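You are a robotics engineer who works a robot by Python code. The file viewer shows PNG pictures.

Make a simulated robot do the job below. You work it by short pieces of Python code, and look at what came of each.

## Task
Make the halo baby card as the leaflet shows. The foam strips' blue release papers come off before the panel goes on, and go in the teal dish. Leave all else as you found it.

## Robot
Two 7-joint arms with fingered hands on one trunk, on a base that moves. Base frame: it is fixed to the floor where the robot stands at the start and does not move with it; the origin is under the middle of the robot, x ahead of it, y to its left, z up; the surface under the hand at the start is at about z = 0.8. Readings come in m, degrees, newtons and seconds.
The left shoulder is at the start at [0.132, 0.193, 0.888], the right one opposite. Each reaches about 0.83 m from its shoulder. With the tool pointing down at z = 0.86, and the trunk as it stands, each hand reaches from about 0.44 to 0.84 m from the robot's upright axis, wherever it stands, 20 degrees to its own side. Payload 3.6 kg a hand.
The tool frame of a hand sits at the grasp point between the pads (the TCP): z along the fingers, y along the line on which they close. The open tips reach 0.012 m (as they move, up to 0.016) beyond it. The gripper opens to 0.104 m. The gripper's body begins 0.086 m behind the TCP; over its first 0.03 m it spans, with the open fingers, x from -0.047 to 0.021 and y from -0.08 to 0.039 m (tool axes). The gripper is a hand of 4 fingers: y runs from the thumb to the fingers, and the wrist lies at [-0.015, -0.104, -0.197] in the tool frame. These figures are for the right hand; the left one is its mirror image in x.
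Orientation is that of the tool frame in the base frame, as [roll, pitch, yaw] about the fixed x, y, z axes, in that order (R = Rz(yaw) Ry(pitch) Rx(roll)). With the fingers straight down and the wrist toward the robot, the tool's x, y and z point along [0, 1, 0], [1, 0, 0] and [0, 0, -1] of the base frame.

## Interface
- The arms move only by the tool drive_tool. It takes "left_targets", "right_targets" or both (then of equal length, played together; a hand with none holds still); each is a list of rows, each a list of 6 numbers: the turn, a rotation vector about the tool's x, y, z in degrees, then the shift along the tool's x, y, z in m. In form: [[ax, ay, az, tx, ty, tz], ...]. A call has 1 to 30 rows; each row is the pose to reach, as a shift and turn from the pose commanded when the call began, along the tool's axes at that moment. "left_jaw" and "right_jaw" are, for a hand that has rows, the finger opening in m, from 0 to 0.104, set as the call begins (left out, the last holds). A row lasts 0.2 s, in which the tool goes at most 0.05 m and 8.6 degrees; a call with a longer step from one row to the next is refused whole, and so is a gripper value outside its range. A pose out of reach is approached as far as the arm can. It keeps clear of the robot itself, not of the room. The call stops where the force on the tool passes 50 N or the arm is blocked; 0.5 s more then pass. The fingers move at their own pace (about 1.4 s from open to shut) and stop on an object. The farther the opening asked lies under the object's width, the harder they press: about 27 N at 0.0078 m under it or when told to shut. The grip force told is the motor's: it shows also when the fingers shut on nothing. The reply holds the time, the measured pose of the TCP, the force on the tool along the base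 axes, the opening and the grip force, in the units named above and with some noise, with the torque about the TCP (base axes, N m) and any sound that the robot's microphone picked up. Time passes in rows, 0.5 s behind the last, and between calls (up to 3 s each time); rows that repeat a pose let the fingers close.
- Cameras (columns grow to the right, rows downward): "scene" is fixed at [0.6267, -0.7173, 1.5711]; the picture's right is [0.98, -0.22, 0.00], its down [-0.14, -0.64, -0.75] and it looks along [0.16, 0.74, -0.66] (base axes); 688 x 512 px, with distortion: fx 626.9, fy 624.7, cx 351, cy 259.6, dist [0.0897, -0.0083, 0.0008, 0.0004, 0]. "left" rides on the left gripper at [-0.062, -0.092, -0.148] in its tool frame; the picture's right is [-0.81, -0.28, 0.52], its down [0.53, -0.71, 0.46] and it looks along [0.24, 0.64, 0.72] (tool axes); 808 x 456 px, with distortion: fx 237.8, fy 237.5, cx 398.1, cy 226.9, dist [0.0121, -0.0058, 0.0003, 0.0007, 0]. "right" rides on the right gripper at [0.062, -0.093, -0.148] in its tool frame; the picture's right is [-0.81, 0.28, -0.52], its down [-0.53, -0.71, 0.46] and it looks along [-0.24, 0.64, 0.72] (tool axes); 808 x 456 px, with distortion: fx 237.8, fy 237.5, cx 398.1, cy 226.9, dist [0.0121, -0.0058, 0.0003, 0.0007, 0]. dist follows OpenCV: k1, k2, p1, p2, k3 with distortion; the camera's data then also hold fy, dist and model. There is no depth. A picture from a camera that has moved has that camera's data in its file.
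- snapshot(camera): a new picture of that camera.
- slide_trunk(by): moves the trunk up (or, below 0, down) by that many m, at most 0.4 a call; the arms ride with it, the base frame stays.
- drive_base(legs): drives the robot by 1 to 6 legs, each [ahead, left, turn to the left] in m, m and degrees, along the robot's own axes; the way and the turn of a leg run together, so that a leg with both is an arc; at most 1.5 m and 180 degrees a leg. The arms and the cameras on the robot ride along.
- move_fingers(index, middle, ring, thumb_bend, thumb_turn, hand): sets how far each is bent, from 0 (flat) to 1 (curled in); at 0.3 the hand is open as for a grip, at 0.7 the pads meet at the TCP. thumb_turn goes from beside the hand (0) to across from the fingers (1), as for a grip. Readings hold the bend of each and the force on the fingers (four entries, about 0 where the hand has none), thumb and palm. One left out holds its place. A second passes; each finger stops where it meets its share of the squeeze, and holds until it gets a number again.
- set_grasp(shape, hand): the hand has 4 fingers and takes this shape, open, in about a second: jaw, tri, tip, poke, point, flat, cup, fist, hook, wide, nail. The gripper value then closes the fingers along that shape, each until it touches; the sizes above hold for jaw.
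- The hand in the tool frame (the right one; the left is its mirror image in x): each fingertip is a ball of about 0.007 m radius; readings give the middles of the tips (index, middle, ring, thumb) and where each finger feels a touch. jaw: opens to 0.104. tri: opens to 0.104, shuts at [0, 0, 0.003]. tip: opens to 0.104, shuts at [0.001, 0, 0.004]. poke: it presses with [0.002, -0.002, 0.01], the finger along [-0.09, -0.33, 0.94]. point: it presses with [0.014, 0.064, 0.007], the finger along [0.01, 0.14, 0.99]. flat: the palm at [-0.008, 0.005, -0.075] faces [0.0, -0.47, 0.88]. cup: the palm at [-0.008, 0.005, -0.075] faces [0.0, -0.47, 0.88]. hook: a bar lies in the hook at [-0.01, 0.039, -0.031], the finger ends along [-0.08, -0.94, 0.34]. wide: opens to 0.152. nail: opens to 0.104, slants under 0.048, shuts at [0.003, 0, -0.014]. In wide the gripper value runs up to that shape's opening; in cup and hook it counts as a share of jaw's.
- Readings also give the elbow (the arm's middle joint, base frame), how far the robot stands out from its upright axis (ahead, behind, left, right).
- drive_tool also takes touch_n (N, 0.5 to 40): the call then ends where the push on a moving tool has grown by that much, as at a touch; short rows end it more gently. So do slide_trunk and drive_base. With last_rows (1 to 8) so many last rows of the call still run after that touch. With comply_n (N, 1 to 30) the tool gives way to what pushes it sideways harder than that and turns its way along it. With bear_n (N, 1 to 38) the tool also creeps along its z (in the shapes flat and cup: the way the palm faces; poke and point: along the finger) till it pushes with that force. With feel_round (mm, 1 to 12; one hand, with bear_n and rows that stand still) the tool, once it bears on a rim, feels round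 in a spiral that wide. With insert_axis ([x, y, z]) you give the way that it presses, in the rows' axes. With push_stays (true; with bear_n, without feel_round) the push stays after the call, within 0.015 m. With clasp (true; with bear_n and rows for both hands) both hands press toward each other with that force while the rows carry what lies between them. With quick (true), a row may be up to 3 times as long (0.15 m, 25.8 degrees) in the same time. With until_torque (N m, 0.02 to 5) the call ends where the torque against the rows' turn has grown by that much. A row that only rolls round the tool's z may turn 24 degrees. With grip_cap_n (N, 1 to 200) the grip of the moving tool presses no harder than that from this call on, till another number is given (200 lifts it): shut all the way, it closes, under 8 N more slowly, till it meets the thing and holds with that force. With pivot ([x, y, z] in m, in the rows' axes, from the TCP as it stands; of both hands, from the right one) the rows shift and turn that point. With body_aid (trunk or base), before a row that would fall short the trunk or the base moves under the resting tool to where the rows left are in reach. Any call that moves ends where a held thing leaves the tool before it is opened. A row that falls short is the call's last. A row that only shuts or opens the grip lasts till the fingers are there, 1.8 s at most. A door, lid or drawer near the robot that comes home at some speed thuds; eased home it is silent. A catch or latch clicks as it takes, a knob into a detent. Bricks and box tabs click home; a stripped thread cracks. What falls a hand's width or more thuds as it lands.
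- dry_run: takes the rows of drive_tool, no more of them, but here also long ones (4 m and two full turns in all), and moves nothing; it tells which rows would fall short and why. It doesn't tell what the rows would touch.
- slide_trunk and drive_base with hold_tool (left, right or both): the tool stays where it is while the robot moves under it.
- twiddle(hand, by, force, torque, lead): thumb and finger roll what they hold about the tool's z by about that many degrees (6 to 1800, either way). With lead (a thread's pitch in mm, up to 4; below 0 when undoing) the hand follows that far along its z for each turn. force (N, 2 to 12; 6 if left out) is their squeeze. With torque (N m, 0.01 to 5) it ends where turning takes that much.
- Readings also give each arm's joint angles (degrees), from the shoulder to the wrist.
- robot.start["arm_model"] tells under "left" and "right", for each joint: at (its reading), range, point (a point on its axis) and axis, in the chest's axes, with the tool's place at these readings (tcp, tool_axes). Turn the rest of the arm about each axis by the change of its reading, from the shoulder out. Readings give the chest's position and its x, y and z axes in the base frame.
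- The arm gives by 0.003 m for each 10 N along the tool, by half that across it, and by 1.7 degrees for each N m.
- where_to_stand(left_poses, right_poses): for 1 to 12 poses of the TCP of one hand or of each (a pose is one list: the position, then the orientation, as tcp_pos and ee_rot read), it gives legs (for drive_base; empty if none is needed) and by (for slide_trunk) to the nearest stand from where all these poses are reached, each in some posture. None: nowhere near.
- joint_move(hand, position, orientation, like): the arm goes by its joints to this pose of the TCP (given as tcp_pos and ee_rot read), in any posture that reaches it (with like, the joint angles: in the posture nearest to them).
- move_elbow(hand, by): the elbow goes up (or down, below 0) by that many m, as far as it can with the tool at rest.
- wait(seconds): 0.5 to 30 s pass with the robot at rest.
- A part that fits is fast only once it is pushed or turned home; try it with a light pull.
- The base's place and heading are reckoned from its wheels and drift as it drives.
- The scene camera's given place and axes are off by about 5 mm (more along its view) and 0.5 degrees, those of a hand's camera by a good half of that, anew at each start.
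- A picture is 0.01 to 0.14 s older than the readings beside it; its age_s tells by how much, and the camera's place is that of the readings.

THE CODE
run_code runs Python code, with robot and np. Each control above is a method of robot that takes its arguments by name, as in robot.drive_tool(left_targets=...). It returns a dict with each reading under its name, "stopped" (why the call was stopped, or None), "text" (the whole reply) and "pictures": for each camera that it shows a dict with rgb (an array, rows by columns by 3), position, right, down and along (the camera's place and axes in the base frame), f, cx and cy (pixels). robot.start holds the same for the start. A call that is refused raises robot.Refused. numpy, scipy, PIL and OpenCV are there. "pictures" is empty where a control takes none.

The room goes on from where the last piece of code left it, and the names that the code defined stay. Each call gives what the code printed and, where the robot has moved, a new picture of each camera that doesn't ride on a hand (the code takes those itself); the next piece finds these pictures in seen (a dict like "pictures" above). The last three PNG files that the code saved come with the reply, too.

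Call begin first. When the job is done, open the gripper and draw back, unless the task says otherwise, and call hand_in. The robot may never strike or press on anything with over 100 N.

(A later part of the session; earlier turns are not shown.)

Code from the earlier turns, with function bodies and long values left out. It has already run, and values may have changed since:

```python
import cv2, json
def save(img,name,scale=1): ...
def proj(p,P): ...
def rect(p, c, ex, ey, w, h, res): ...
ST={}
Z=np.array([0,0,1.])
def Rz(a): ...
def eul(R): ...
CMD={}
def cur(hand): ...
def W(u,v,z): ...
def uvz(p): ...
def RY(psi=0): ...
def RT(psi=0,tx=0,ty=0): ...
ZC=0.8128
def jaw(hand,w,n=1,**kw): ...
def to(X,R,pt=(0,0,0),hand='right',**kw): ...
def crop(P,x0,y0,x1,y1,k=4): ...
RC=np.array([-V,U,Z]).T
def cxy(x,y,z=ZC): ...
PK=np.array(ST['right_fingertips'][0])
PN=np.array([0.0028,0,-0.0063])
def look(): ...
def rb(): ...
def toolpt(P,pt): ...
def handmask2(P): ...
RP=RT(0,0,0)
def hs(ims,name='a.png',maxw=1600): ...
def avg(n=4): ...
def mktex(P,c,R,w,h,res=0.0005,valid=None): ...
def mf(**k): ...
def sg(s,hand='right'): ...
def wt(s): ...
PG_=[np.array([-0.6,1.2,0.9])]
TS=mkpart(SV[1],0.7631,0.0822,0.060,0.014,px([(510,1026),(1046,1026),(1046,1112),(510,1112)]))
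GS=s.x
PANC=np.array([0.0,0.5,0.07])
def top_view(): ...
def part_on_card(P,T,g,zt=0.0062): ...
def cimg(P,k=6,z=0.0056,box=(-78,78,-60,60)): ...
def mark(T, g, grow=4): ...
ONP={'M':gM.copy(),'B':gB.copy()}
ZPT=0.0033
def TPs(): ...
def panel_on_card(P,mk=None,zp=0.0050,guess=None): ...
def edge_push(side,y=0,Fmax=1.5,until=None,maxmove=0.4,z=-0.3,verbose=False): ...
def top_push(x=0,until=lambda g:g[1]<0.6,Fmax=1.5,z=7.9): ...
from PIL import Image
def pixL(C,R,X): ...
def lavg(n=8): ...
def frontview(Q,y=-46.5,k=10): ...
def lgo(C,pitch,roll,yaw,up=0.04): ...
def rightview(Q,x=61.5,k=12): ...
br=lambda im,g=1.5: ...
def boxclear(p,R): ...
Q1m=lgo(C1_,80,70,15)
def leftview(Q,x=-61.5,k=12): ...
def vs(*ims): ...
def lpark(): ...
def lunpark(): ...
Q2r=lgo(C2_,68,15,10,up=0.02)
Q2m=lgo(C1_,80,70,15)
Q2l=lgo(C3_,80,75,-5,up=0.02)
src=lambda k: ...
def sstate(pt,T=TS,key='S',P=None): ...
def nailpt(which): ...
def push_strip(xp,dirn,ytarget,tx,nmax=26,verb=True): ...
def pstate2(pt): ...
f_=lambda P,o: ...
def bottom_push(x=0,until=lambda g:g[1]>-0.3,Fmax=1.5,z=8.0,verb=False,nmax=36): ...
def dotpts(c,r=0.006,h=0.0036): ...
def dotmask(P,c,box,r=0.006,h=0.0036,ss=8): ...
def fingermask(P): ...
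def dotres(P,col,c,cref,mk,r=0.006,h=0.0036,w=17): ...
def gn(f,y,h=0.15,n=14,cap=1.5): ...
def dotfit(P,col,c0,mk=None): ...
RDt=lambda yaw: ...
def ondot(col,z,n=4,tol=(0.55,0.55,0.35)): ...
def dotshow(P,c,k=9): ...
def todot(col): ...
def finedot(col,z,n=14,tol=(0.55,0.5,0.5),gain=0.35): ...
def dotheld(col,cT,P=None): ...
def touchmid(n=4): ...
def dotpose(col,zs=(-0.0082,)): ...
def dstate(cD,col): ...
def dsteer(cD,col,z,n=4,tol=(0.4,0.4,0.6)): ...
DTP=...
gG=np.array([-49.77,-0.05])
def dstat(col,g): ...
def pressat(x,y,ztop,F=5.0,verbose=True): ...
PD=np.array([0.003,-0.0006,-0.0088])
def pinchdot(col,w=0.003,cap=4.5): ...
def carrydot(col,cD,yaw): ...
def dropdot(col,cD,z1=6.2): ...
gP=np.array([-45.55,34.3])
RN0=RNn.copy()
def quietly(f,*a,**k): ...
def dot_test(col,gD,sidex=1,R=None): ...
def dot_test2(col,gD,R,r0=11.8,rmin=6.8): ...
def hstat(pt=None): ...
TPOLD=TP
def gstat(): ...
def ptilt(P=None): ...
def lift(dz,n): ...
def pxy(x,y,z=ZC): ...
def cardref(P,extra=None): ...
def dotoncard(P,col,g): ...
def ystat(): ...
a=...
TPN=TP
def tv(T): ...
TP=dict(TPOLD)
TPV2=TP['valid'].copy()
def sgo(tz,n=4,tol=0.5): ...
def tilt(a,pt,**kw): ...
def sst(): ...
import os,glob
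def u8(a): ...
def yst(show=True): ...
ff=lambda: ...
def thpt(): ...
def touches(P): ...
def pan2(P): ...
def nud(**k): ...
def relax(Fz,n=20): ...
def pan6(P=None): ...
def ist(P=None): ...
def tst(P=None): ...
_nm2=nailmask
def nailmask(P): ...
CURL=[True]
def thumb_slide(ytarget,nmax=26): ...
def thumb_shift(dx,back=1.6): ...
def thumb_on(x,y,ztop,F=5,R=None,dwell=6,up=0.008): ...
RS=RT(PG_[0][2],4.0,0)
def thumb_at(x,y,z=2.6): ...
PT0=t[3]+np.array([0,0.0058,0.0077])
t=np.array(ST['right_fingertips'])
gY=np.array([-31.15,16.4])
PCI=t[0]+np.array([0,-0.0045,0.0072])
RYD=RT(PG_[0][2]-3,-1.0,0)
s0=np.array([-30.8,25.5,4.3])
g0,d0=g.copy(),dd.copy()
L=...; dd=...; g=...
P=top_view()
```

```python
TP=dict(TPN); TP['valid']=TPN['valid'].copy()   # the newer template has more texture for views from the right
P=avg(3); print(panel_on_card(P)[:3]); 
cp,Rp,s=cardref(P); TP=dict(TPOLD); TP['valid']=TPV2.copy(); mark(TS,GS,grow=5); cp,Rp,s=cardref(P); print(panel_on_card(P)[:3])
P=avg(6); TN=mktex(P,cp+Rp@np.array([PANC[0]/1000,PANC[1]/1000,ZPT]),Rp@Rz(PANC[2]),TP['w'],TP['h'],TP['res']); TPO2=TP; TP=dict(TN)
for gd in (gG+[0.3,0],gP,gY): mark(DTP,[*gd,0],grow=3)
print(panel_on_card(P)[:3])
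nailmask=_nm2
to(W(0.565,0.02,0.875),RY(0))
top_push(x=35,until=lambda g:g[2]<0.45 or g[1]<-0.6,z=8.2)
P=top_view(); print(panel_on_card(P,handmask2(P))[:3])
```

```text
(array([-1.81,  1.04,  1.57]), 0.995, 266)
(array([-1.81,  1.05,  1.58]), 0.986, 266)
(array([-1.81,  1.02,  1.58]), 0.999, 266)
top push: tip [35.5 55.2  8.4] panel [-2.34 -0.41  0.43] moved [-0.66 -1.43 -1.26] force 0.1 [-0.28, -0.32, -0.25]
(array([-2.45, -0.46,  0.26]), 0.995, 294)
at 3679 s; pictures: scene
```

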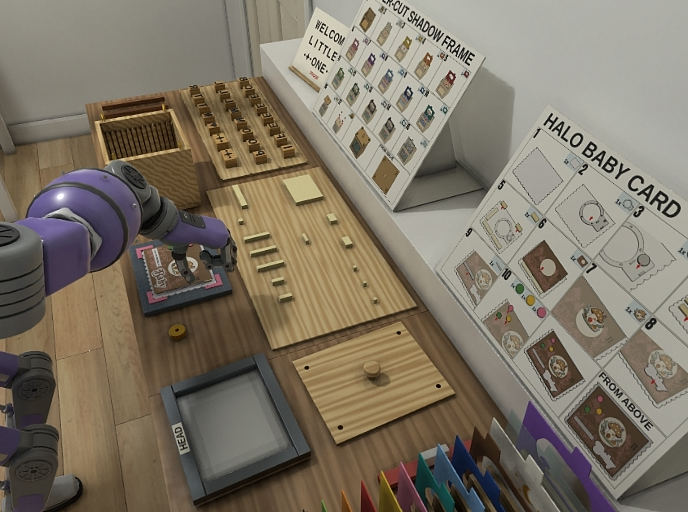

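```python
to(W(0.565,0.02,0.875),RY(0)); sg('nail'); CMD.clear(); wt(1.5); jaw('right',0.001,9,grip_cap_n=4); rb(); RNn=RN0
TPF=TP; TP=TPO2
edge_push(-1,y=3,until=lambda g:g[0]>-1.5,verbose=True)
TP=TPF; to(cxy(-20,10,0.85),RY(0),PD); P=top_view(); print(panel_on_card(P)[:3])
```

```text
tip [-70.6   3.4   6.7] panel [-2.94 -0.72  0.34] 0.961 [] F [0.34, 0.1, 0.06]
tip [-72.1   3.5  -0. ] panel [-2.9  -0.69  0.4 ] 0.95 [] F [-0.11, -0.1, -0.21]
tip [-72.2   3.4   0.1] panel [-2.8  -0.64  0.38] 0.952 [] F [-0.45, 0.09, 0.57]
tip [-71.6   3.2   0.4] panel [-2.98 -0.78  0.35] 0.946 [] F [-0.15, -0.13, 0.04]
tip [-71.3   3.2   0.6] panel [-2.93 -0.72  0.34] 0.947 [] F [0.17, 0.27, -0.15]
tip [-71.3   3.2   0.5] panel [-2.97 -0.74  0.35] 0.946 [] F [0.12, 0.0, 0.06]
tip [-70.4   2.7   0.6] panel [-2.93 -0.69  0.32] 0.944 [] F [0.2, 0.06, 0.01]
tip [-70.4   2.7   0.6] panel [-2.93 -0.68  0.33] 0.945 [] F [-0.02, -0.44, 0.08]
tip [-70.4   2.7   0.6] panel [-2.9  -0.69  0.32] 0.945 [] F [-0.37, -0.18, 0.01]
tip [-70.4   2.7   0.6] panel [-2.91 -0.67  0.31] 0.943 [] F [0.06, 0.21, -0.21]
tip [-70.    2.3   0.5] panel [-2.3  -0.49  0.51] 0.947 [] F [0.01, -0.01, -0.21]
tip [-69.9   3.1   0.4] panel [-1.89 -0.45  0.29] 0.949 [] F [-0.13, 0.18, 0.16]
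tip [-69.8   3.    0.2] panel [-0.95 -0.37  0.57] 0.947 [] F [-0.24, 0.26, 0.12]
edge -1 tip [-69.8   3.    0.2] panel [-0.95 -0.37  0.57] moved [1.95 0.32 0.17] force 0.3 0.1
(array([-0.69, -0.28,  0.56]), 0.994, 307)
at 3707 s; pictures: scene
```

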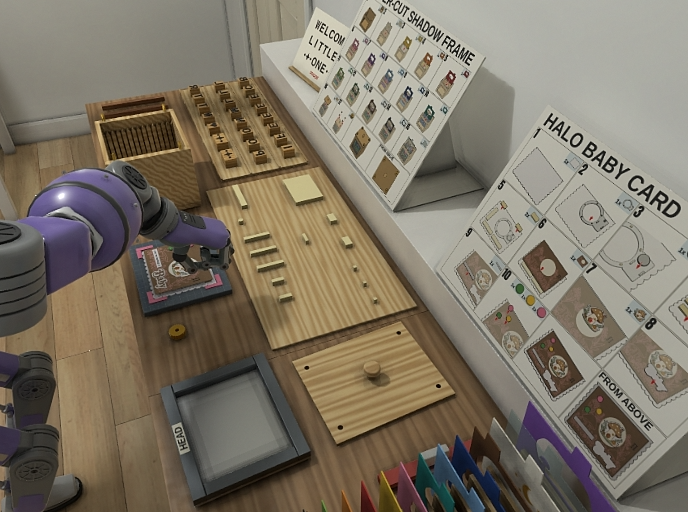

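```python
TP=TPO2
x,y=-17.5,-1.0
to(pxy(x,y,ZC+0.022),RNn,PN); rb(); to(pxy(x,y,ZC+0.008),RNn,PN,step=0.006,hold=3)
def st():
    P=look(); cp,Rp,s=cardref(P); return Rp.T@(toolpt(P,PN)-cp)*1000,s
for i in range(5):
    L,s=st(); d=(np.array([x,y,5.8])-L)/1000
    if np.abs(d).max()<0.0007 or s<0.6 or ST['right_mean force'][2]>0.8: break
    nud(du=d[1]*.6,dv=-d[0]*.6,dz=d[2]*.6,step=0.004)
z0=cur('right')[0][2]; log=[]
for i in range(20):
    if ST['right_mean force'][2]>2.8 or z0-cur('right')[0][2]>0.008: break
    nud(dz=-0.0004,hold=4); log.append(ST['right_mean force'][2])
wt(6); print(st(),log,ST['right_mean force'],ST.get('sound'))
for i in range(10):
    nud(dz=0.0004,hold=3)
    if ST['right_mean force'][2]<0.3 and i>2: break
nud(dz=0.004,step=0.002); nud(dz=0.016,step=0.007)
edge_push(-1,y=16,until=lambda g:g[0]>-0.65,verbose=True)
TP=TPF; to(cxy(-20,10,0.85),RY(0),PD); P=top_view(); print(panel_on_card(P)[:3])
```

```text
(array([-17.5074,  -0.9574,   2.6282]), 0.921) [0.07, -0.21, 0.1, 0.32, 0.23, 0.26, 1.72, 2.54, 3.3] [-0.05, 0.14, 2.93] None
tip [-72.5  16.6   6.5] panel [-1.15 -0.47  0.68] 0.964 [] F [-0.2, 0.04, -0.36]
tip [-73.2  15.9  -1.3] panel [-0.95 -0.41  0.64] 0.973 [] F [0.2, 0.35, 0.19]
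tip [-73.1  16.   -1.2] panel [-0.95 -0.37  0.63] 0.97 [] F [0.44, 0.07, 0.24]
tip [-72.5  16.5   0.6] panel [-1.08 -0.36  0.69] 0.975 [] F [0.07, 0.15, 0.09]
tip [-72.   15.2  -0.5] panel [-1.07 -0.42  0.65] 0.973 [] F [0.24, 0.25, -0.09]
tip [-72.   15.2  -0.6] panel [-1.08 -0.41  0.68] 0.973 [] F [-0.01, 0.12, -0.07]
tip [-70.8  14.8  -0.7] panel [-1.03 -0.38  0.6 ] 0.973 [] F [-0.13, -0.23, -0.05]
tip [-70.9  14.8  -0.7] panel [-0.96 -0.36  0.6 ] 0.972 [] F [0.08, -0.15, -0.34]
tip [-70.4  15.9  -0.9] panel [-0.91 -0.36  0.63] 0.971 [] F [-0.05, 0.08, -0.28]
tip [-70.5  15.5  -0.5] panel [ 0.05 -0.34  0.66] 0.973 [] F [-0.01, -0.11, -0.15]
edge -1 tip [-70.5  15.5  -0.5] panel [ 0.05 -0.34  0.66] moved [ 1.13  0.02 -0.03] force -0.11 0.0
(array([ 0.16, -0.34,  0.58]), 0.995, 307)
at 3749 s; pictures: scene
```

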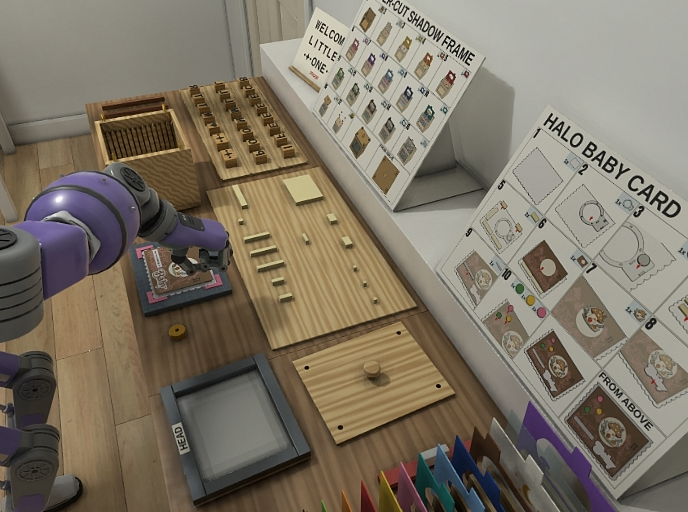

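```python
for k in ['Q1','Q1r','Q1m','Q1l','Q2r','Q2m','Q2l','Pc','Sc','Q0','Qw','Pw','Pv','P0','D1','SC','Pb','H5','Pp','H4','H3']:
    Q_=globals()[k]; print(k,Q_['rgb'].shape,uvz(Q_['position']).round(3))
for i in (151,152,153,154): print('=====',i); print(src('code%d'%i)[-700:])
fs=sorted([int(f.split('_')[0]) for f in os.listdir('pics') if f.endswith('.png')]); print(fs[:5],fs[-5:])
print(open('pics/'+sorted([f for f in os.listdir('pics') if f.endswith('.json')])[100]).read()[:600])
```

```text
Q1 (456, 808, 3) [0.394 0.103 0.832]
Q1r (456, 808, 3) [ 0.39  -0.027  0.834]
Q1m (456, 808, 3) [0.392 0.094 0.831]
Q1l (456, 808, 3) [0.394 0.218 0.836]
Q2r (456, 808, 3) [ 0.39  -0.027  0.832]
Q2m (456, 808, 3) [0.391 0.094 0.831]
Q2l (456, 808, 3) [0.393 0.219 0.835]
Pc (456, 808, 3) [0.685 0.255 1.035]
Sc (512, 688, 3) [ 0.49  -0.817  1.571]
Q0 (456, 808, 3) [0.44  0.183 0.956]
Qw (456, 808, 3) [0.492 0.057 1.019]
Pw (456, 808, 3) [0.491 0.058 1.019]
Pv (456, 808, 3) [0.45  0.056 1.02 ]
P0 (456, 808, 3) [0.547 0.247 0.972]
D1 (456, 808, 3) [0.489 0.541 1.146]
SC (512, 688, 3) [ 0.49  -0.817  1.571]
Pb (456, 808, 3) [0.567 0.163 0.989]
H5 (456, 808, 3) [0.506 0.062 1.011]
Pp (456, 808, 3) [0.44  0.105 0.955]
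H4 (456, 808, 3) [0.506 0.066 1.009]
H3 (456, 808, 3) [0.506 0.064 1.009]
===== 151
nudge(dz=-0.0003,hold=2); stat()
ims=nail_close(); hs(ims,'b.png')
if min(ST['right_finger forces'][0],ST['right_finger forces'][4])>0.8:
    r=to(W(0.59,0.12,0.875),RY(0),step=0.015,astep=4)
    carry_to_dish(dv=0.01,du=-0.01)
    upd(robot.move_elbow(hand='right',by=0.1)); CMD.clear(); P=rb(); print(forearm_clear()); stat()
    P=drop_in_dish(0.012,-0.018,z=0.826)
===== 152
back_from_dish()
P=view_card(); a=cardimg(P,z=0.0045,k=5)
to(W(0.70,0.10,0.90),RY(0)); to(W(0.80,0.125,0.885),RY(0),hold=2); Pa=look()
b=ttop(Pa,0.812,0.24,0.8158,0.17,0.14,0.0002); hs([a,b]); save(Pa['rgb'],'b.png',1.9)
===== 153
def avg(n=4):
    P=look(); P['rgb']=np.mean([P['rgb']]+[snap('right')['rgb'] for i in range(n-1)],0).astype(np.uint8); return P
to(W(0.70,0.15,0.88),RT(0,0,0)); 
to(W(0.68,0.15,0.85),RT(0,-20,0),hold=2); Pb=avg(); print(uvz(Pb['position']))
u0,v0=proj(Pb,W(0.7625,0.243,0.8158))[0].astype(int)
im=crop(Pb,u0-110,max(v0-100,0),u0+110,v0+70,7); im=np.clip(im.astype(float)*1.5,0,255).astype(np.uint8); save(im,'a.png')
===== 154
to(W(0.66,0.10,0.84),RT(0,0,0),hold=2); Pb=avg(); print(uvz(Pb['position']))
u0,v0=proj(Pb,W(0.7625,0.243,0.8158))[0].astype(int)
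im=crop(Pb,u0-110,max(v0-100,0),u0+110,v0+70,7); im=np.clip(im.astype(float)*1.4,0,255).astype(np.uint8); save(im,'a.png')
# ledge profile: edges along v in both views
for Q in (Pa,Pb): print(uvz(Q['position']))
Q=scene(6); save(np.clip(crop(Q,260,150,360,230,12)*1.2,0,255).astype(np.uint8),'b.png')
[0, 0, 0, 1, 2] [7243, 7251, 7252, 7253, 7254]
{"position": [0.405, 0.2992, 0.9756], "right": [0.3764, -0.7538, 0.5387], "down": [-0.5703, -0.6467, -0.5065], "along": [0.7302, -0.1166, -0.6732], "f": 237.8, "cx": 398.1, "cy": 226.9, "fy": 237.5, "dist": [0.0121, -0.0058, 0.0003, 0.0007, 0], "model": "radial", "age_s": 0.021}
at 3749 s; pictures: none, as the robot has not moved
```

```python
print(a.shape if isinstance(a,np.ndarray) else a)
import json
# my own earlier wrist pictures, taken from the usual viewing pose
def loadpic(n):
    d=json.load(open('pics/%s.json'%n)); d['rgb']=np.array(Image.open('pics/%s.png'%n).convert('RGB')); return d
def big(Q_,x0,y0,x1,y1,k,g=1.5): return np.clip(crop(Q_,x0,y0,x1,y1,k).astype(float)*g,0,255).astype(np.uint8)
rows=[]
for Q_ in (Q2m,Q2r,Q2l):
    q=proj(Q_,np.array([cxy(x,y,ZC+z) for x in (-72,72) for y in (-55,50) for z in (-0.004,0.012)])); x0,y0=np.maximum(q.min(0).astype(int)-5,0); x1,y1=q.max(0).astype(int)+5
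    im=big(Q_,x0,y0,x1,y1,4); rows.append(cv2.resize(im,(1500,int(im.shape[0]*1500/im.shape[1]))))
save(np.vstack(rows),'a.png')
```

```text
6.3
at 3749 s; pictures: none, as the robot has not moved
```

```python
print([r_.shape for r_ in rows],os.path.getsize('a.png'),Image.open('a.png').size)
for Q_ in (Q2m,Q2r,Q2l): print(proj(Q_,np.array([cxy(x,y,ZC+0.003) for x in (-64,64) for y in (-50,50)])).round())
save(np.vstack([big(Q_,0,0,808,456,1) for Q_ in (Q2m,Q2r,Q2l)]),'b.png')
```

```text
[(2806, 1500, 3), (843, 1500, 3), (3391, 1500, 3)] 4944321 (1500, 7040)
[[621. 592.]
 [540. 404.]
 [500. 106.]
 [496. 202.]]
[[239. 550.]
 [359. 417.]
 [422. 398.]
 [468. 320.]]
[[515. 207.]
 [517. 299.]
 [456.  78.]
 [474. 179.]]
at 3749 s; pictures: b.png
```

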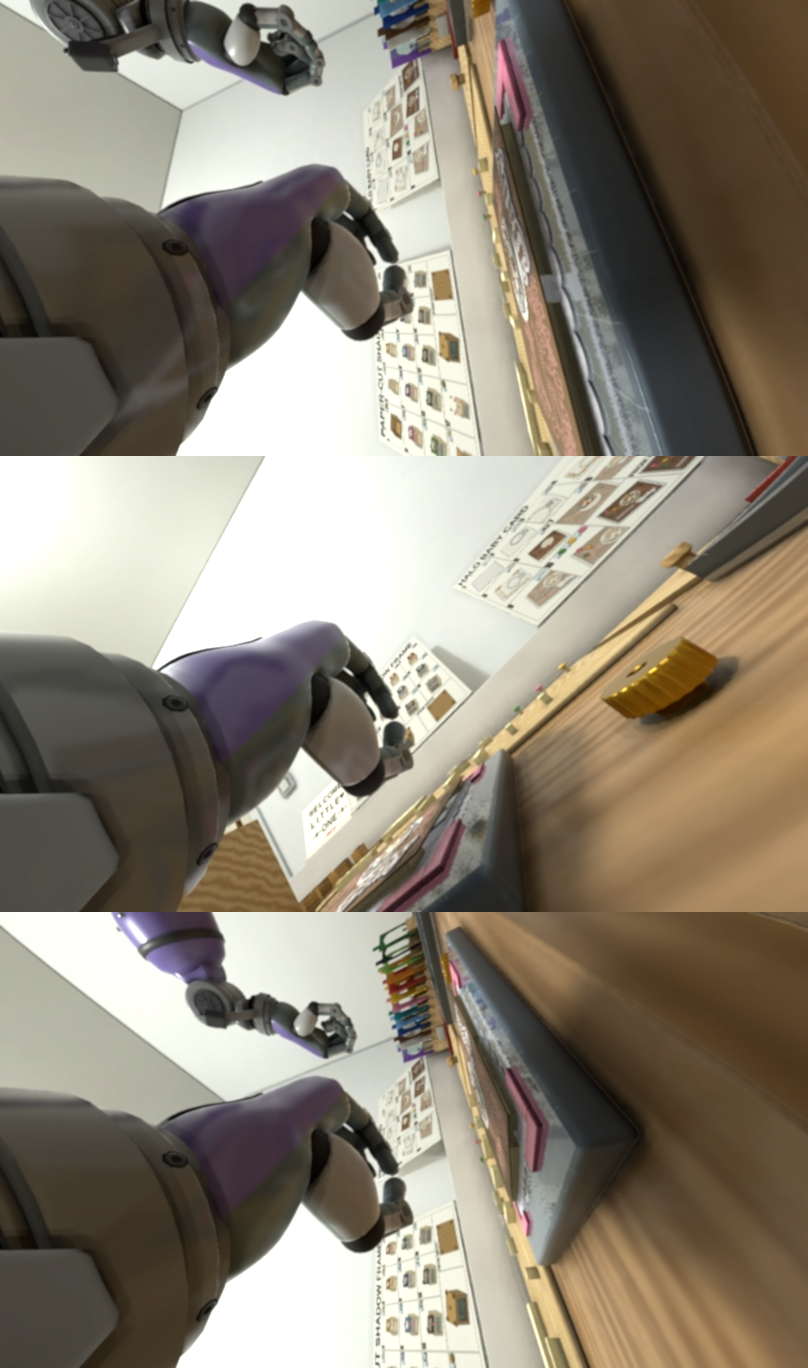

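```python
ims=[]
for Q_ in (Q2m,Q1m,Q2l):
    im=rect(Q_,cxy(0,-49,ZC+0.002),RC[:,0],-Z,0.16,0.024,0.0001); ims.append(np.clip(im.astype(float)*1.8,0,255).astype(np.uint8))
save(np.vstack(ims),'a.png')
c=[]
for f in os.listdir('pics'):
    if f.endswith('_right.json'):
        d=json.load(open('pics/'+f)); p=uvz(d['position'])
        if abs(p[0]-0.452)<0.006 and abs(p[1]-0.052)<0.008 and abs(p[2]-1.018)<0.006: c.append(int(f.split('_')[0]))
c.sort(); print(c)
```

```text
[844, 858, 891, 922, 958, 1033, 1081, 1135, 1170, 1188, 1218, 1250, 1300, 1316, 1358, 1377, 1416, 1563, 1622, 1649, 1652, 1697, 1701, 1727, 1730, 1871, 1919, 1950, 1974, 1977, 2009, 2013, 2100, 2103, 2152, 2272, 2839]
at 3749 s; pictures: a.png
```

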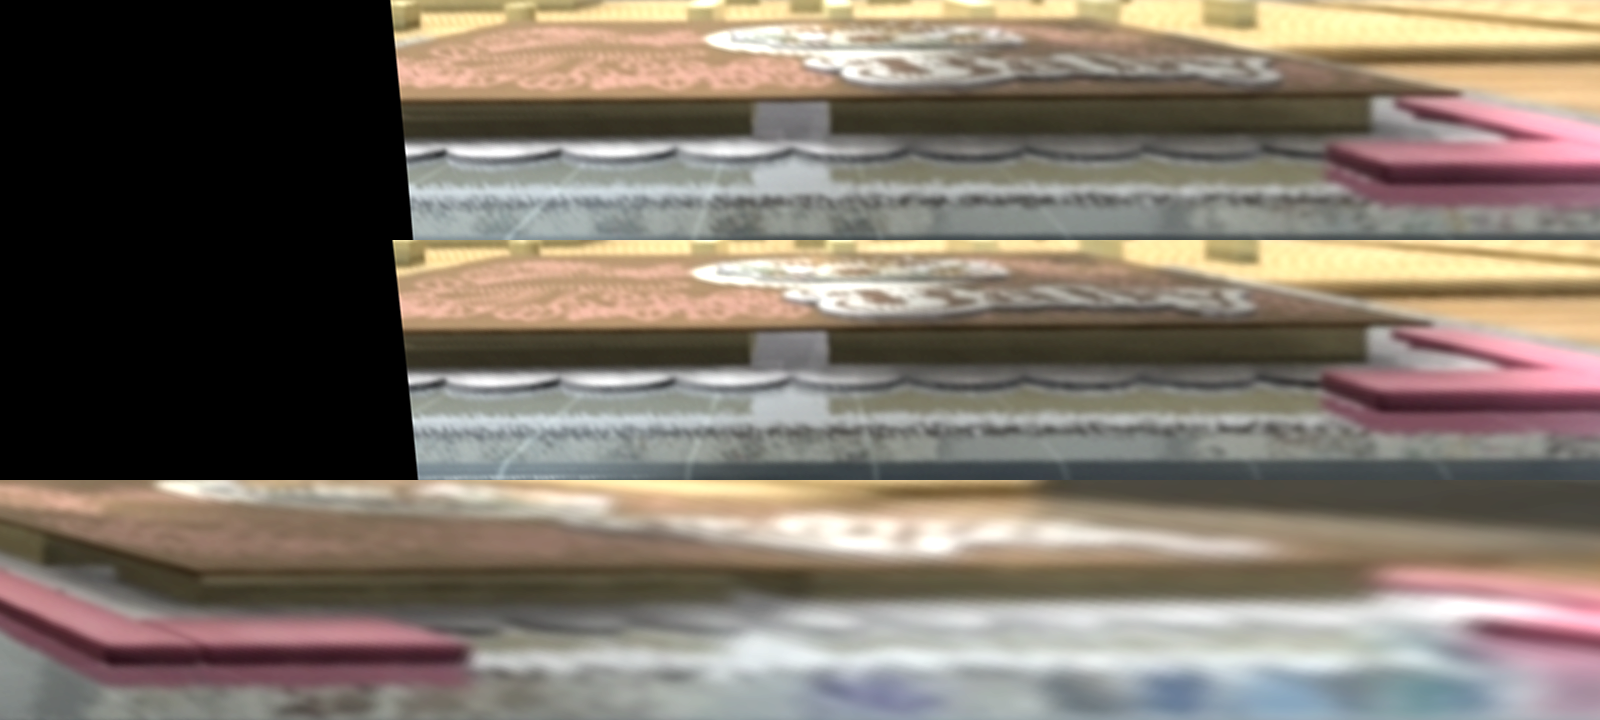

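```python
def rv(n,k=8):
    Q_=loadpic('%d_right'%n)
    for kk in ('position','right','down','along'): Q_[kk]=np.array(Q_[kk])
    return rect(Q_,cxy(0,0,ZC+0.002),RC[:,0],-RC[:,1],0.16,0.125,0.001/k)
save(rv(2152,9),'a.png')
save(np.vstack([np.hstack([rv(n,3) for n in ns]) for ns in ((844,891,958),(1081,1218,1416),(1649,1727,1919),(1977,2013,2103))]),'b.png')
```

```text
at 3749 s; pictures: a.png, b.png
```

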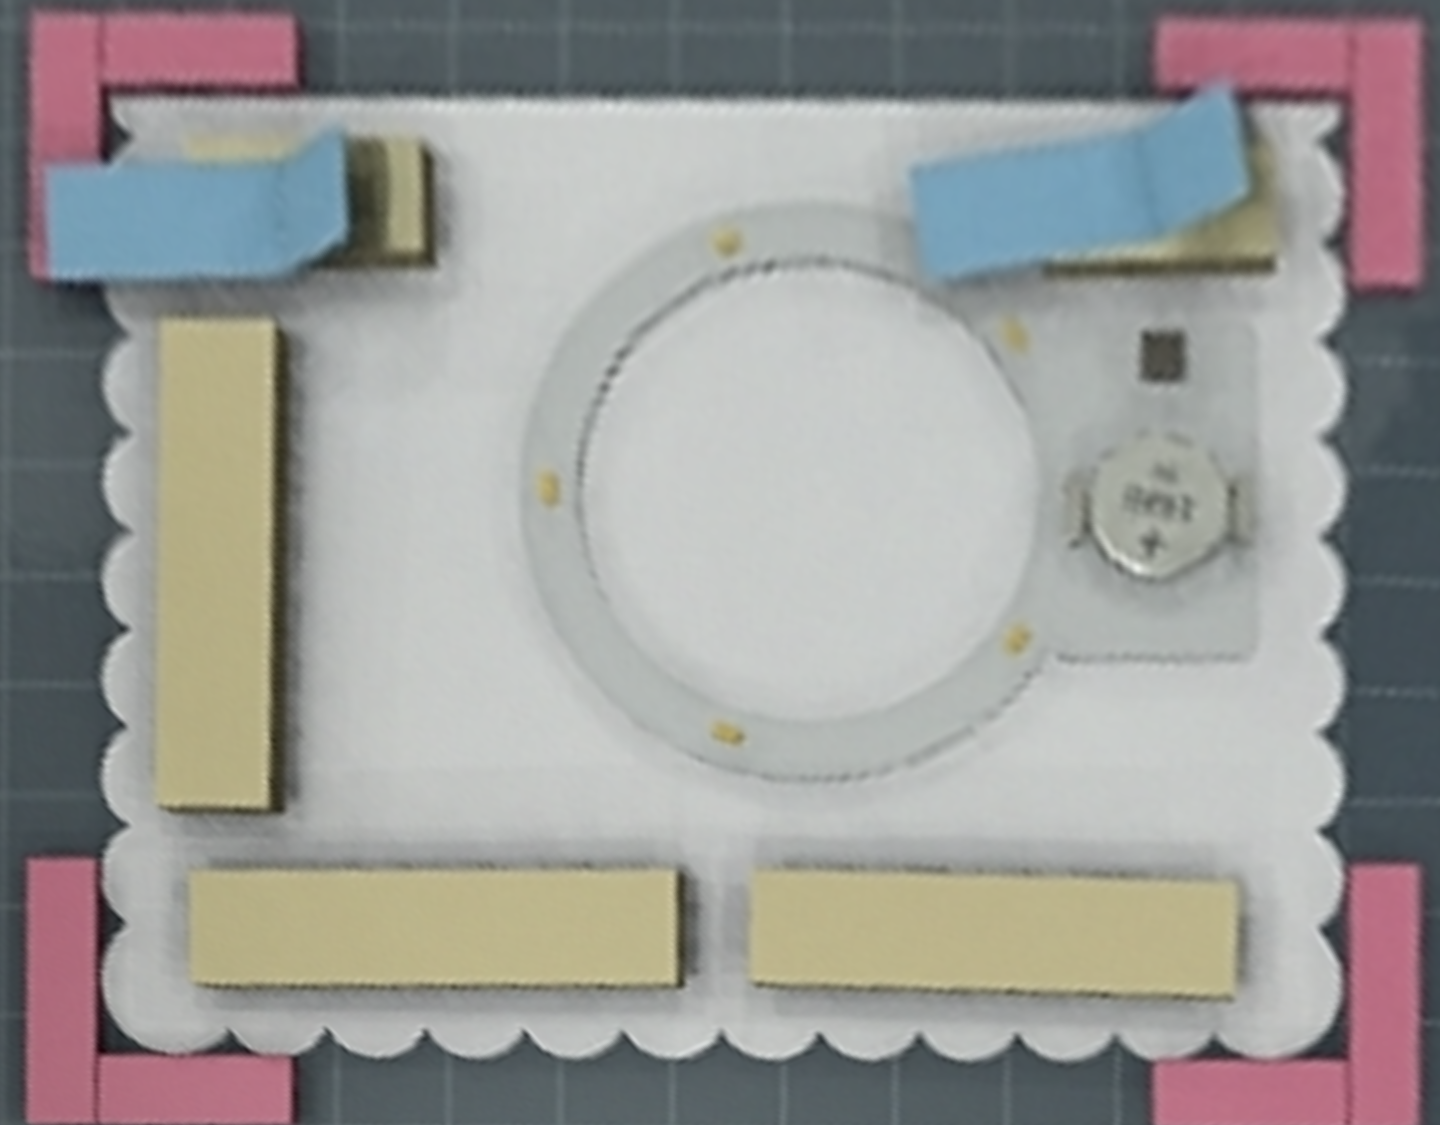

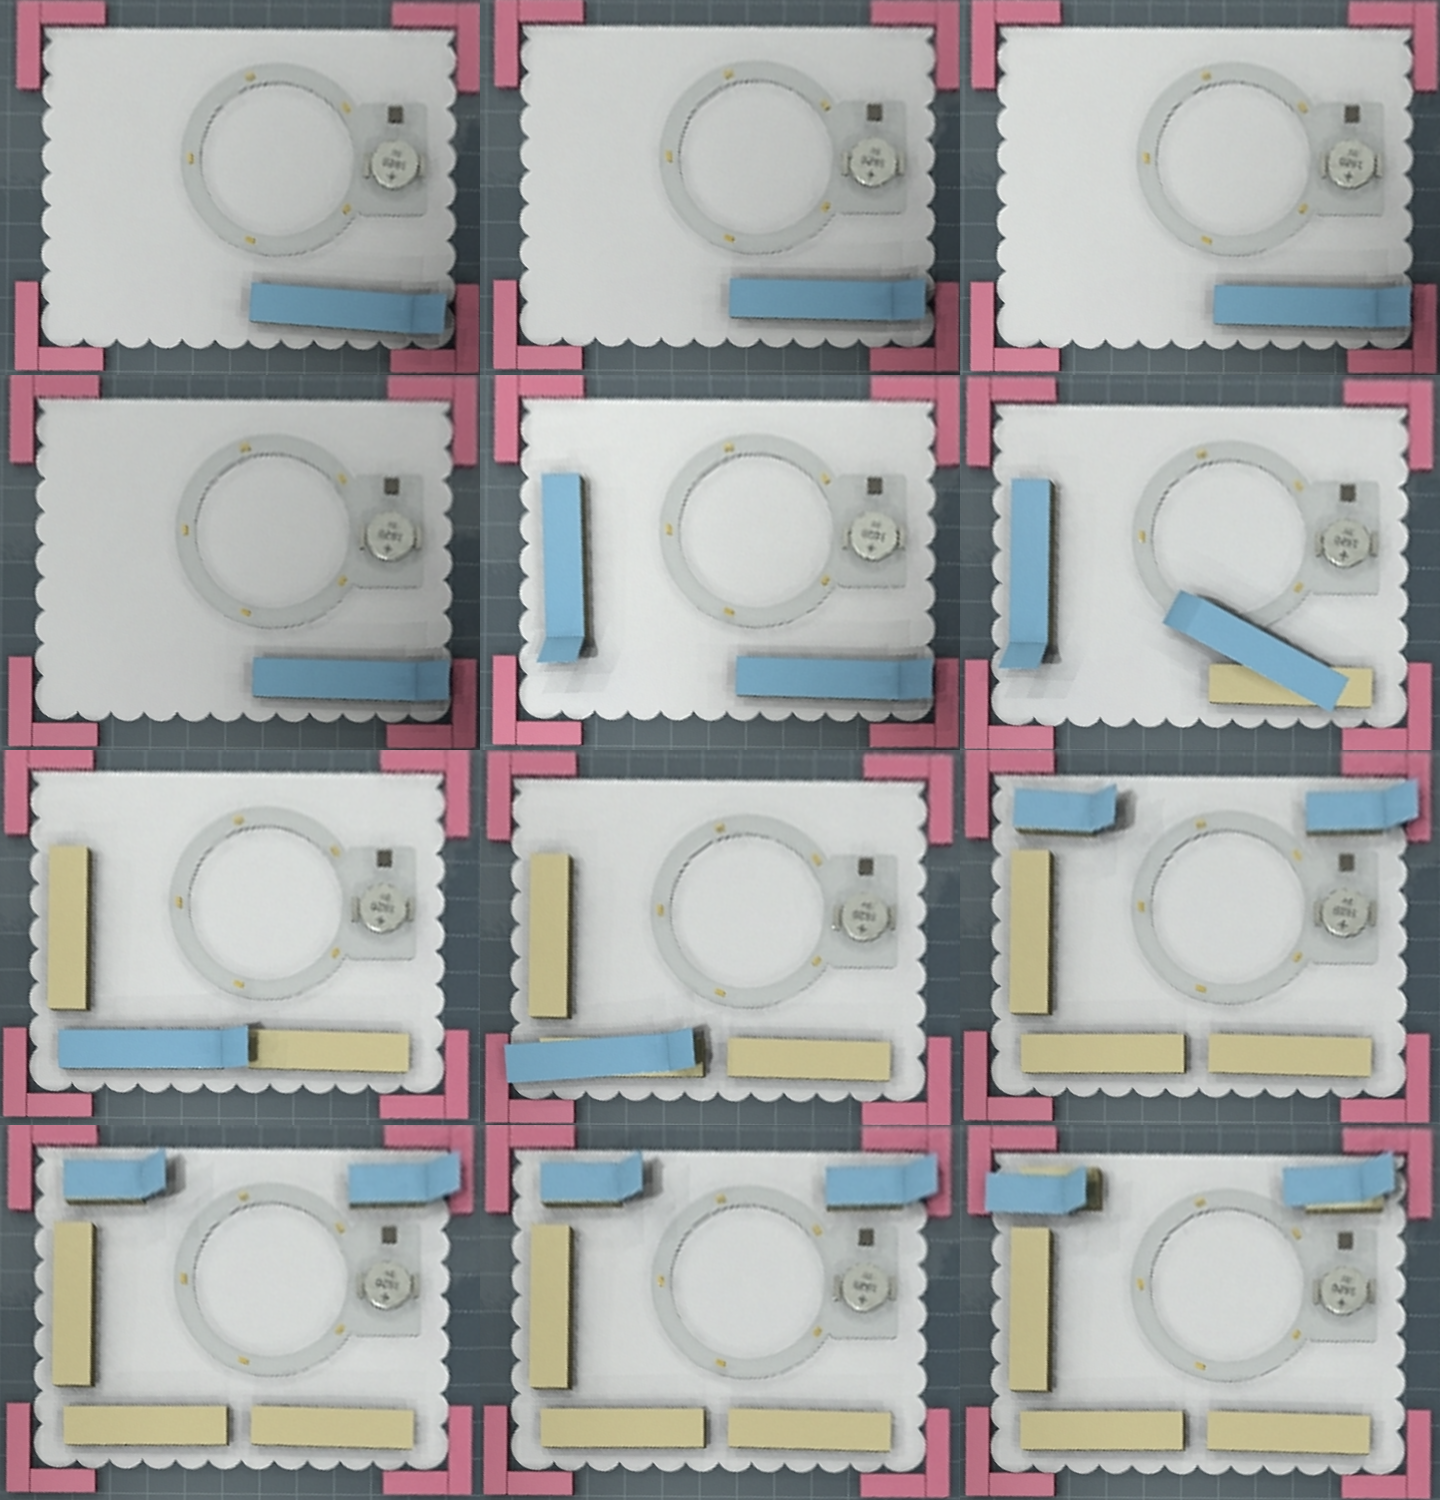

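```python
to(W(0.565,0.02,0.875),RY(0)); sg('poke'); CMD.clear(); wt(1.5); rb(); print(ST['right_fingertips'],PK,eul(RY(0).T@RP))
def firm(x,y,F=25):
    to(cxy(x,y,ZC+0.028),RP,PK,step=0.03); rb(); to(cxy(x,y,ZC+0.0033+0.007+0.004),RP,PK,step=0.008,hold=3)
    for i in range(2):
        P=look(); cp,Rp,s=cardref(P); L=Rp.T@(toolpt(P,PK)-cp)*1000; d=(np.array([x,y])-L[:2])/1000
        if s<0.55 or np.abs(d).max()<0.0008 or np.abs(d).max()>0.005: break
        nud(du=d[1]*0.7,dv=-d[0]*0.7)
    z0=cur('right')[0][2]; log=[]
    for i in range(40):
        f=ST['right_mean force'][2]
        if f>=F or z0-cur('right')[0][2]>0.022: break
        Fh=uvz(ST['right_mean force']); c_=lambda a:float(np.clip(a*0.0001,-0.0003,0.0003)) if abs(a)>0.8 else 0
        nud(dz=-(0.0007 if f<0.5 else 0.001),du=c_(Fh[0]),dv=c_(Fh[1])); log.append(round(ST['right_mean force'][2]))
    nud(hold=12); P=look(); print((x,y),'ref',s,L.round(1),'F',uvz(ST['right_mean force']).round(1),ST['right_finger forces'],log,touches(P)[0],ST.get('sound'))
    for i in range(30):
        if ST['right_mean force'][2]<0.6: break
        Fh=uvz(ST['right_mean force']); c_=lambda a:float(np.clip(a*0.00015,-0.0004,0.0004)) if abs(a)>0.6 else 0
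        nud(dz=0.0012,du=c_(Fh[0]),dv=c_(Fh[1]))
    nud(dz=0.004,step=0.002); nud(dz=0.014,step=0.007); rb()
TP=TPF
firm(-56,-15)
to(cxy(-20,10,0.86),RY(0)); P=top_view(); print(panel_on_card(P,handmask2(P))[:3])
```

```text
[[0.003, 0.0, 0.0038], [-0.0091, -0.0037, -0.0466], [-0.025, -0.0071, -0.0554], [0.0075, -0.0029, -0.0406]] [0.0022 0.0038 0.0039] [0. 0. 0.]
(-56, -15) ref 0.915 [-56.1 -14.2  12.4] F [ 4.3  2.2 20.6] [19.2, 0.0, 0.1, 0.1, 0.1, 0.0] [0, 0, 0, 1, 2, 4, 6, 9, 11, 13, 13, 15, 17, 20, 22, 23, 22, 25] [-60.1, -19.5, 5.0] None
(array([-2.45, -2.47,  3.56]), 0.994, 152)
at 3795 s; pictures: scene
```

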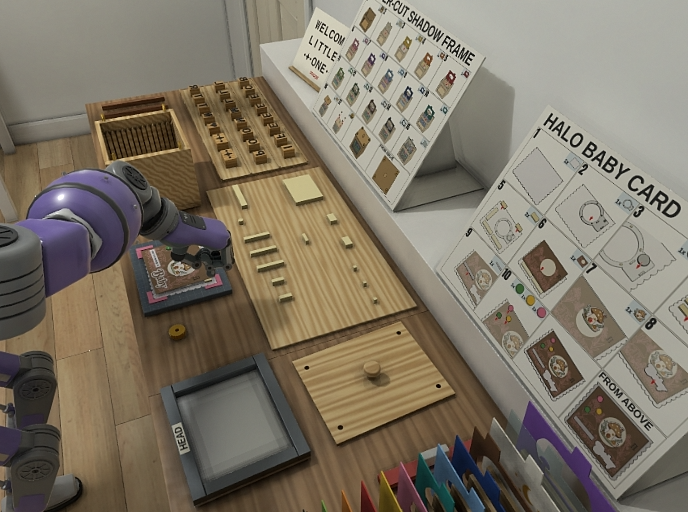

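```python
hs([cimg(P,6,z=0.0037)],'b.png')
to(W(0.565,0.02,0.875),RY(0)); sg('tip'); CMD.clear(); wt(1.5); jaw('right',0.05,4,grip_cap_n=12); rb()
bottom_push(-37,until=lambda g:g[1]>-0.3 or g[2]<0.4,z=8.7,verb=True)
P=top_view(); print(panel_on_card(P,handmask2(P))[:3])
```

```text
tip [-35.7 -61.2  16.1] panel [-2.74 -2.23  3.32] 0.764 150 card [-1.1  1.4  0.2] 0.1 [-0.03, 0.12, 0.0]
tip [-37.5 -60.3   9.1] panel [-2.57 -2.2   3.27] 0.837 142 card [-0.1  0.5  1. ] 0.1 [0.09, -0.05, -0.1]
tip [-37.4 -60.2   9.2] panel [-2.6  -2.19  3.28] 0.842 145 card [-0.1  0.6  1. ] 0.1 [0.22, 0.05, 0.39]
tip [-36.8 -61.7   8.3] panel [-2.63 -2.28  3.27] 0.846 128 card [-0.5  0.5 -0.1] 0.0 [0.31, -0.07, -0.23]
tip [-36.5 -61.2   8.7] panel [-2.68 -2.27  3.38] 0.839 137 card [-0.5  0.4 -0.1] 0.0 [-0.04, -0.04, -0.01]
tip [-36.6 -61.4   8.7] panel [-2.71 -2.29  3.33] 0.846 137 card [-0.4  0.4 -0.1] 0.1 [0.2, -0.09, -0.05]
tip [-36.3 -60.3   8.8] panel [-2.55 -2.21  3.23] 0.84 135 card [0.1 0.7 0.5] 0.1 [0.05, 0.08, -0.07]
tip [-37.2 -60.    8.7] panel [-2.54 -2.16  3.33] 0.843 138 card [ 0.1 -0.3  1.1] 0.1 [0.0, 0.33, 0.48]
tip [-36.9 -59.    8.7] panel [-2.24 -1.61  2.92] 0.832 139 card [0.4 0.8 0.9] 0.1 [-0.17, 0.56, 0.24]
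tip [-36.8 -59.1   8.7] panel [-2.22 -1.6   2.94] 0.831 144 card [0.5 0.7 0.8] 0.1 [0.21, -0.05, -0.05]
tip [-36.4 -58.2   8.6] panel [-1.96 -1.07  2.6 ] 0.837 133 card [0.7 1.2 1. ] 0.1 [-0.24, -0.3, 0.19]
tip [-36.3 -58.1   8.6] panel [-1.92 -1.    2.59] 0.836 131 card [0.6 1.2 1.1] 0.1 [-0.32, -0.49, -0.07]
tip [-36.3 -58.2   8.6] panel [-1.91 -0.98  2.6 ] 0.835 133 card [0.6 1.2 1. ] 0.1 [-0.09, 0.09, 0.04]
tip [-36.  -57.3   8.6] panel [-1.58 -0.33  2.36] 0.839 132 card [0.1 1.  0.3] 0.1 [-0.18, -0.11, 0.13]
tip [-36.  -57.4   8.7] panel [-1.51 -0.32  2.32] 0.837 133 card [0.1 1.  0.2] 0.0 [-0.25, -0.22, -0.06]
tip [-35.7 -56.5   8.8] panel [-1.18  0.24  1.95] 0.828 135 card [0.8 0.4 0.7] 0.2 [0.27, 0.0, 0.38]
bottom push: tip [-35.7 -56.5   8.8] panel [-1.18  0.24  1.95] moved [ 1.45  2.52 -1.32] force 0.2 [0.27, 0.0, 0.38]
(array([-1.71, -0.15,  1.88]), 0.994, 291)
at 3821 s; pictures: scene, b.png
```

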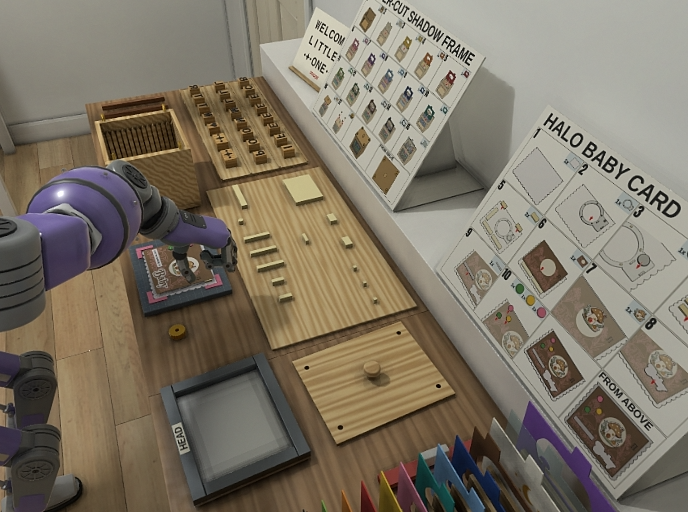

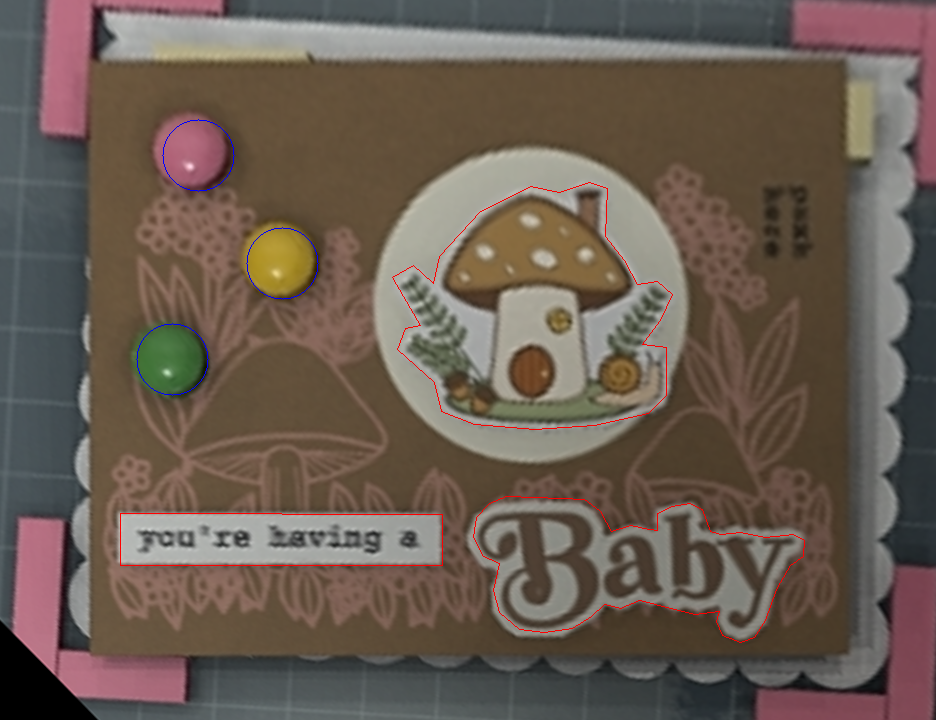

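```python
bottom_push(-39,until=lambda g:g[1]>1.4 or g[2]<0.6,z=8.7)
P=top_view(); print(panel_on_card(P,handmask2(P))[:3])
top_push(x=36,until=lambda g:g[2]<0.3 or g[1]<-0.2,z=8.2)
P=top_view(); print(panel_on_card(P,handmask2(P))[:3])
```

```text
bottom push: tip [-39.3 -54.5   7.7] panel [-0.02  2.09  0.45] moved [ 1.12  1.89 -1.45] force 0.1 [-0.06, 0.2, -0.06]
(array([-0.59,  1.66,  0.45]), 0.996, 242)
top push: tip [36.8 56.   8.6] panel [-0.72  1.24  0.14] moved [-0.22 -0.45 -0.39] force 0.1 [-0.16, -0.19, 0.32]
(array([-0.81,  1.22,  0.06]), 0.996, 248)
at 3857 s; pictures: scene
```

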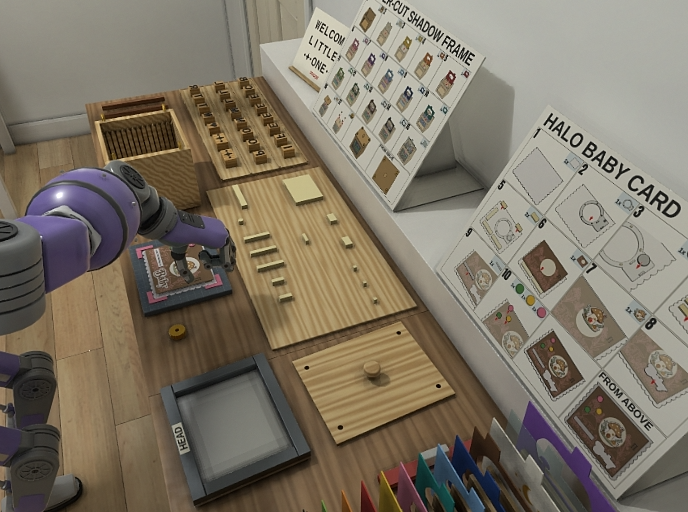

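```python
to(W(0.565,0.02,0.875),RY(0)); sg('nail'); CMD.clear(); wt(1.5); jaw('right',0.034,6,grip_cap_n=5); mf(index=0.97); wt(3.5); CMD.clear(); rb(); print(ST['right_fingertips'])
def nailmask(P):
    m=_nm2(P)
    if CURL[0]: cv2.fillPoly(m,[np.array([[403,250],[404,222],[412,200],[430,185],[440,270],[415,268]],np.int32)],1)
    return m
CURL=[True]
def firmT(x,y,F=22,tx=3.0):
    R=RT(0,tx,0); pt=np.array(ST['right_fingertips'][3])+[0,0,0.0072]
    to(pxy(x,y,ZC+0.022),R,pt,step=0.03); rb(); to(pxy(x,y,ZC+0.008),R,pt,step=0.007,hold=3)
    def st():
        P=look(); cp,Rp,s=cardref(P); return Rp.T@(toolpt(P,pt)-cp)*1000,s,P
    for i in range(4):
        L,s,P=st(); d=(np.array([x,y,5.5])-L)/1000
        if s<0.55 or np.abs(d).max()<0.0007 or np.abs(d).max()>0.006 or ST['right_mean force'][2]>0.8: break
        nud(du=d[1]*0.65,dv=-d[0]*0.65,dz=d[2]*0.65,step=0.004)
    g0=panel_on_card(P)[0].copy(); z0=cur('right')[0][2]; log=[]
    for i in range(40):
        f=ST['right_mean force'][2]
        if f>=F or z0-cur('right')[0][2]>0.02: break
        Fh=uvz(ST['right_mean force']); c_=lambda a:float(np.clip(a*0.0002,-0.0006,0.0006)) if abs(a)>0.6 else 0
        nud(dz=-(0.0006 if f<0.5 else 0.0008),du=c_(Fh[0]),dv=c_(Fh[1])); log.append(round(ST['right_mean force'][2]))
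        if i%3==2:
            o=panel_on_card(look())
            if o[1]>0.7 and (np.abs(o[0]-g0)[:2].max()>1.5 or abs(o[0][2]-g0[2])>1.2): print('shifting',o[0]); break
    nud(hold=10); P=look(); print((x,y),'ref',s,L.round(1),'F',uvz(ST['right_mean force']).round(1),ST['right_finger forces'],log,touches(P)[3],ST.get('sound'))
    for i in range(30):
        if ST['right_mean force'][2]<0.6: break
        Fh=uvz(ST['right_mean force']); c_=lambda a:float(np.clip(a*0.0002,-0.0006,0.0006)) if abs(a)>0.6 else 0
        nud(dz=0.001,du=c_(Fh[0]),dv=c_(Fh[1]))
    nud(dz=0.004,step=0.002); nud(dz=0.014,step=0.007); P=rb(); print('   panel',g0,'->',panel_on_card(P)[:2])
firmT(-24,-43)
```

```text
[[0.0048, -0.0056, -0.0345], [-0.0091, -0.0037, -0.0466], [-0.0247, -0.0069, -0.0548], [0.001, -0.0251, -0.0151]]
shifting [ 0.44  3.35 -0.46]
(-24, -43) ref 0.937 [-24.4 -42.8   5.1] F [-6.1 -1.1 20.8] [0.1, 0.1, 0.0, 0.0, 19.6, 0.0] [0, 0, 0, 0, 2, 4, 5, 6, 7, 8, 9, 9, 9, 11, 11, 14, 15, 16, 15, 18, 17, 20, 21, 22] [-29.1, -44.2, 2.1] None
   panel [-0.59  1.48  0.15] -> (array([-0.13,  4.59, -0.51]), 0.939)
at 3908 s; pictures: scene
```

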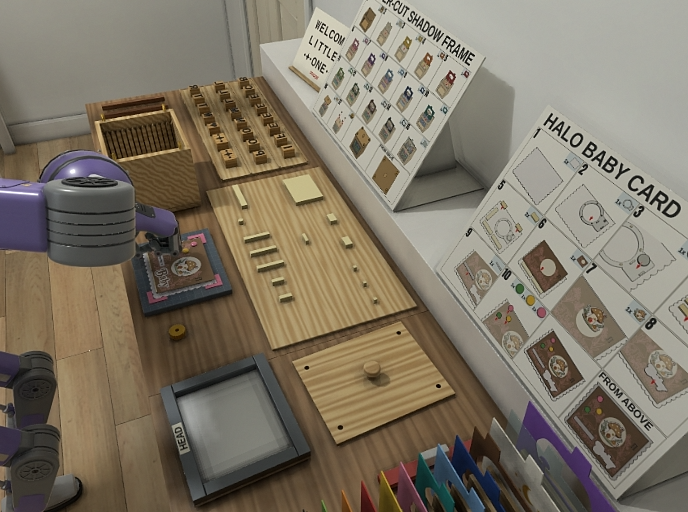

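```python
CURL[0]=False; to(cxy(-10,10,0.86),RY(0)); P=top_view(); print(panel_on_card(P)[:3]); to(W(0.565,0.02,0.875),RY(0))
top_push(x=-14,until=lambda g:g[1]<0.9,z=8.4)
P=top_view(); print(panel_on_card(P,handmask2(P))[:3]); hs([cimg(P,6,z=0.0037)],'b.png')
```

```text
(array([-0.08,  4.24, -0.68]), 0.996, 227)
top push: tip [-13.8  55.7   8.5] panel [0.75 0.54 0.2 ] moved [ 0.66 -3.7   0.77] force 0.1 [0.21, -0.04, -0.1]
(array([0.49, 0.56, 0.06]), 0.996, 286)
at 3937 s; pictures: scene, b.png
```

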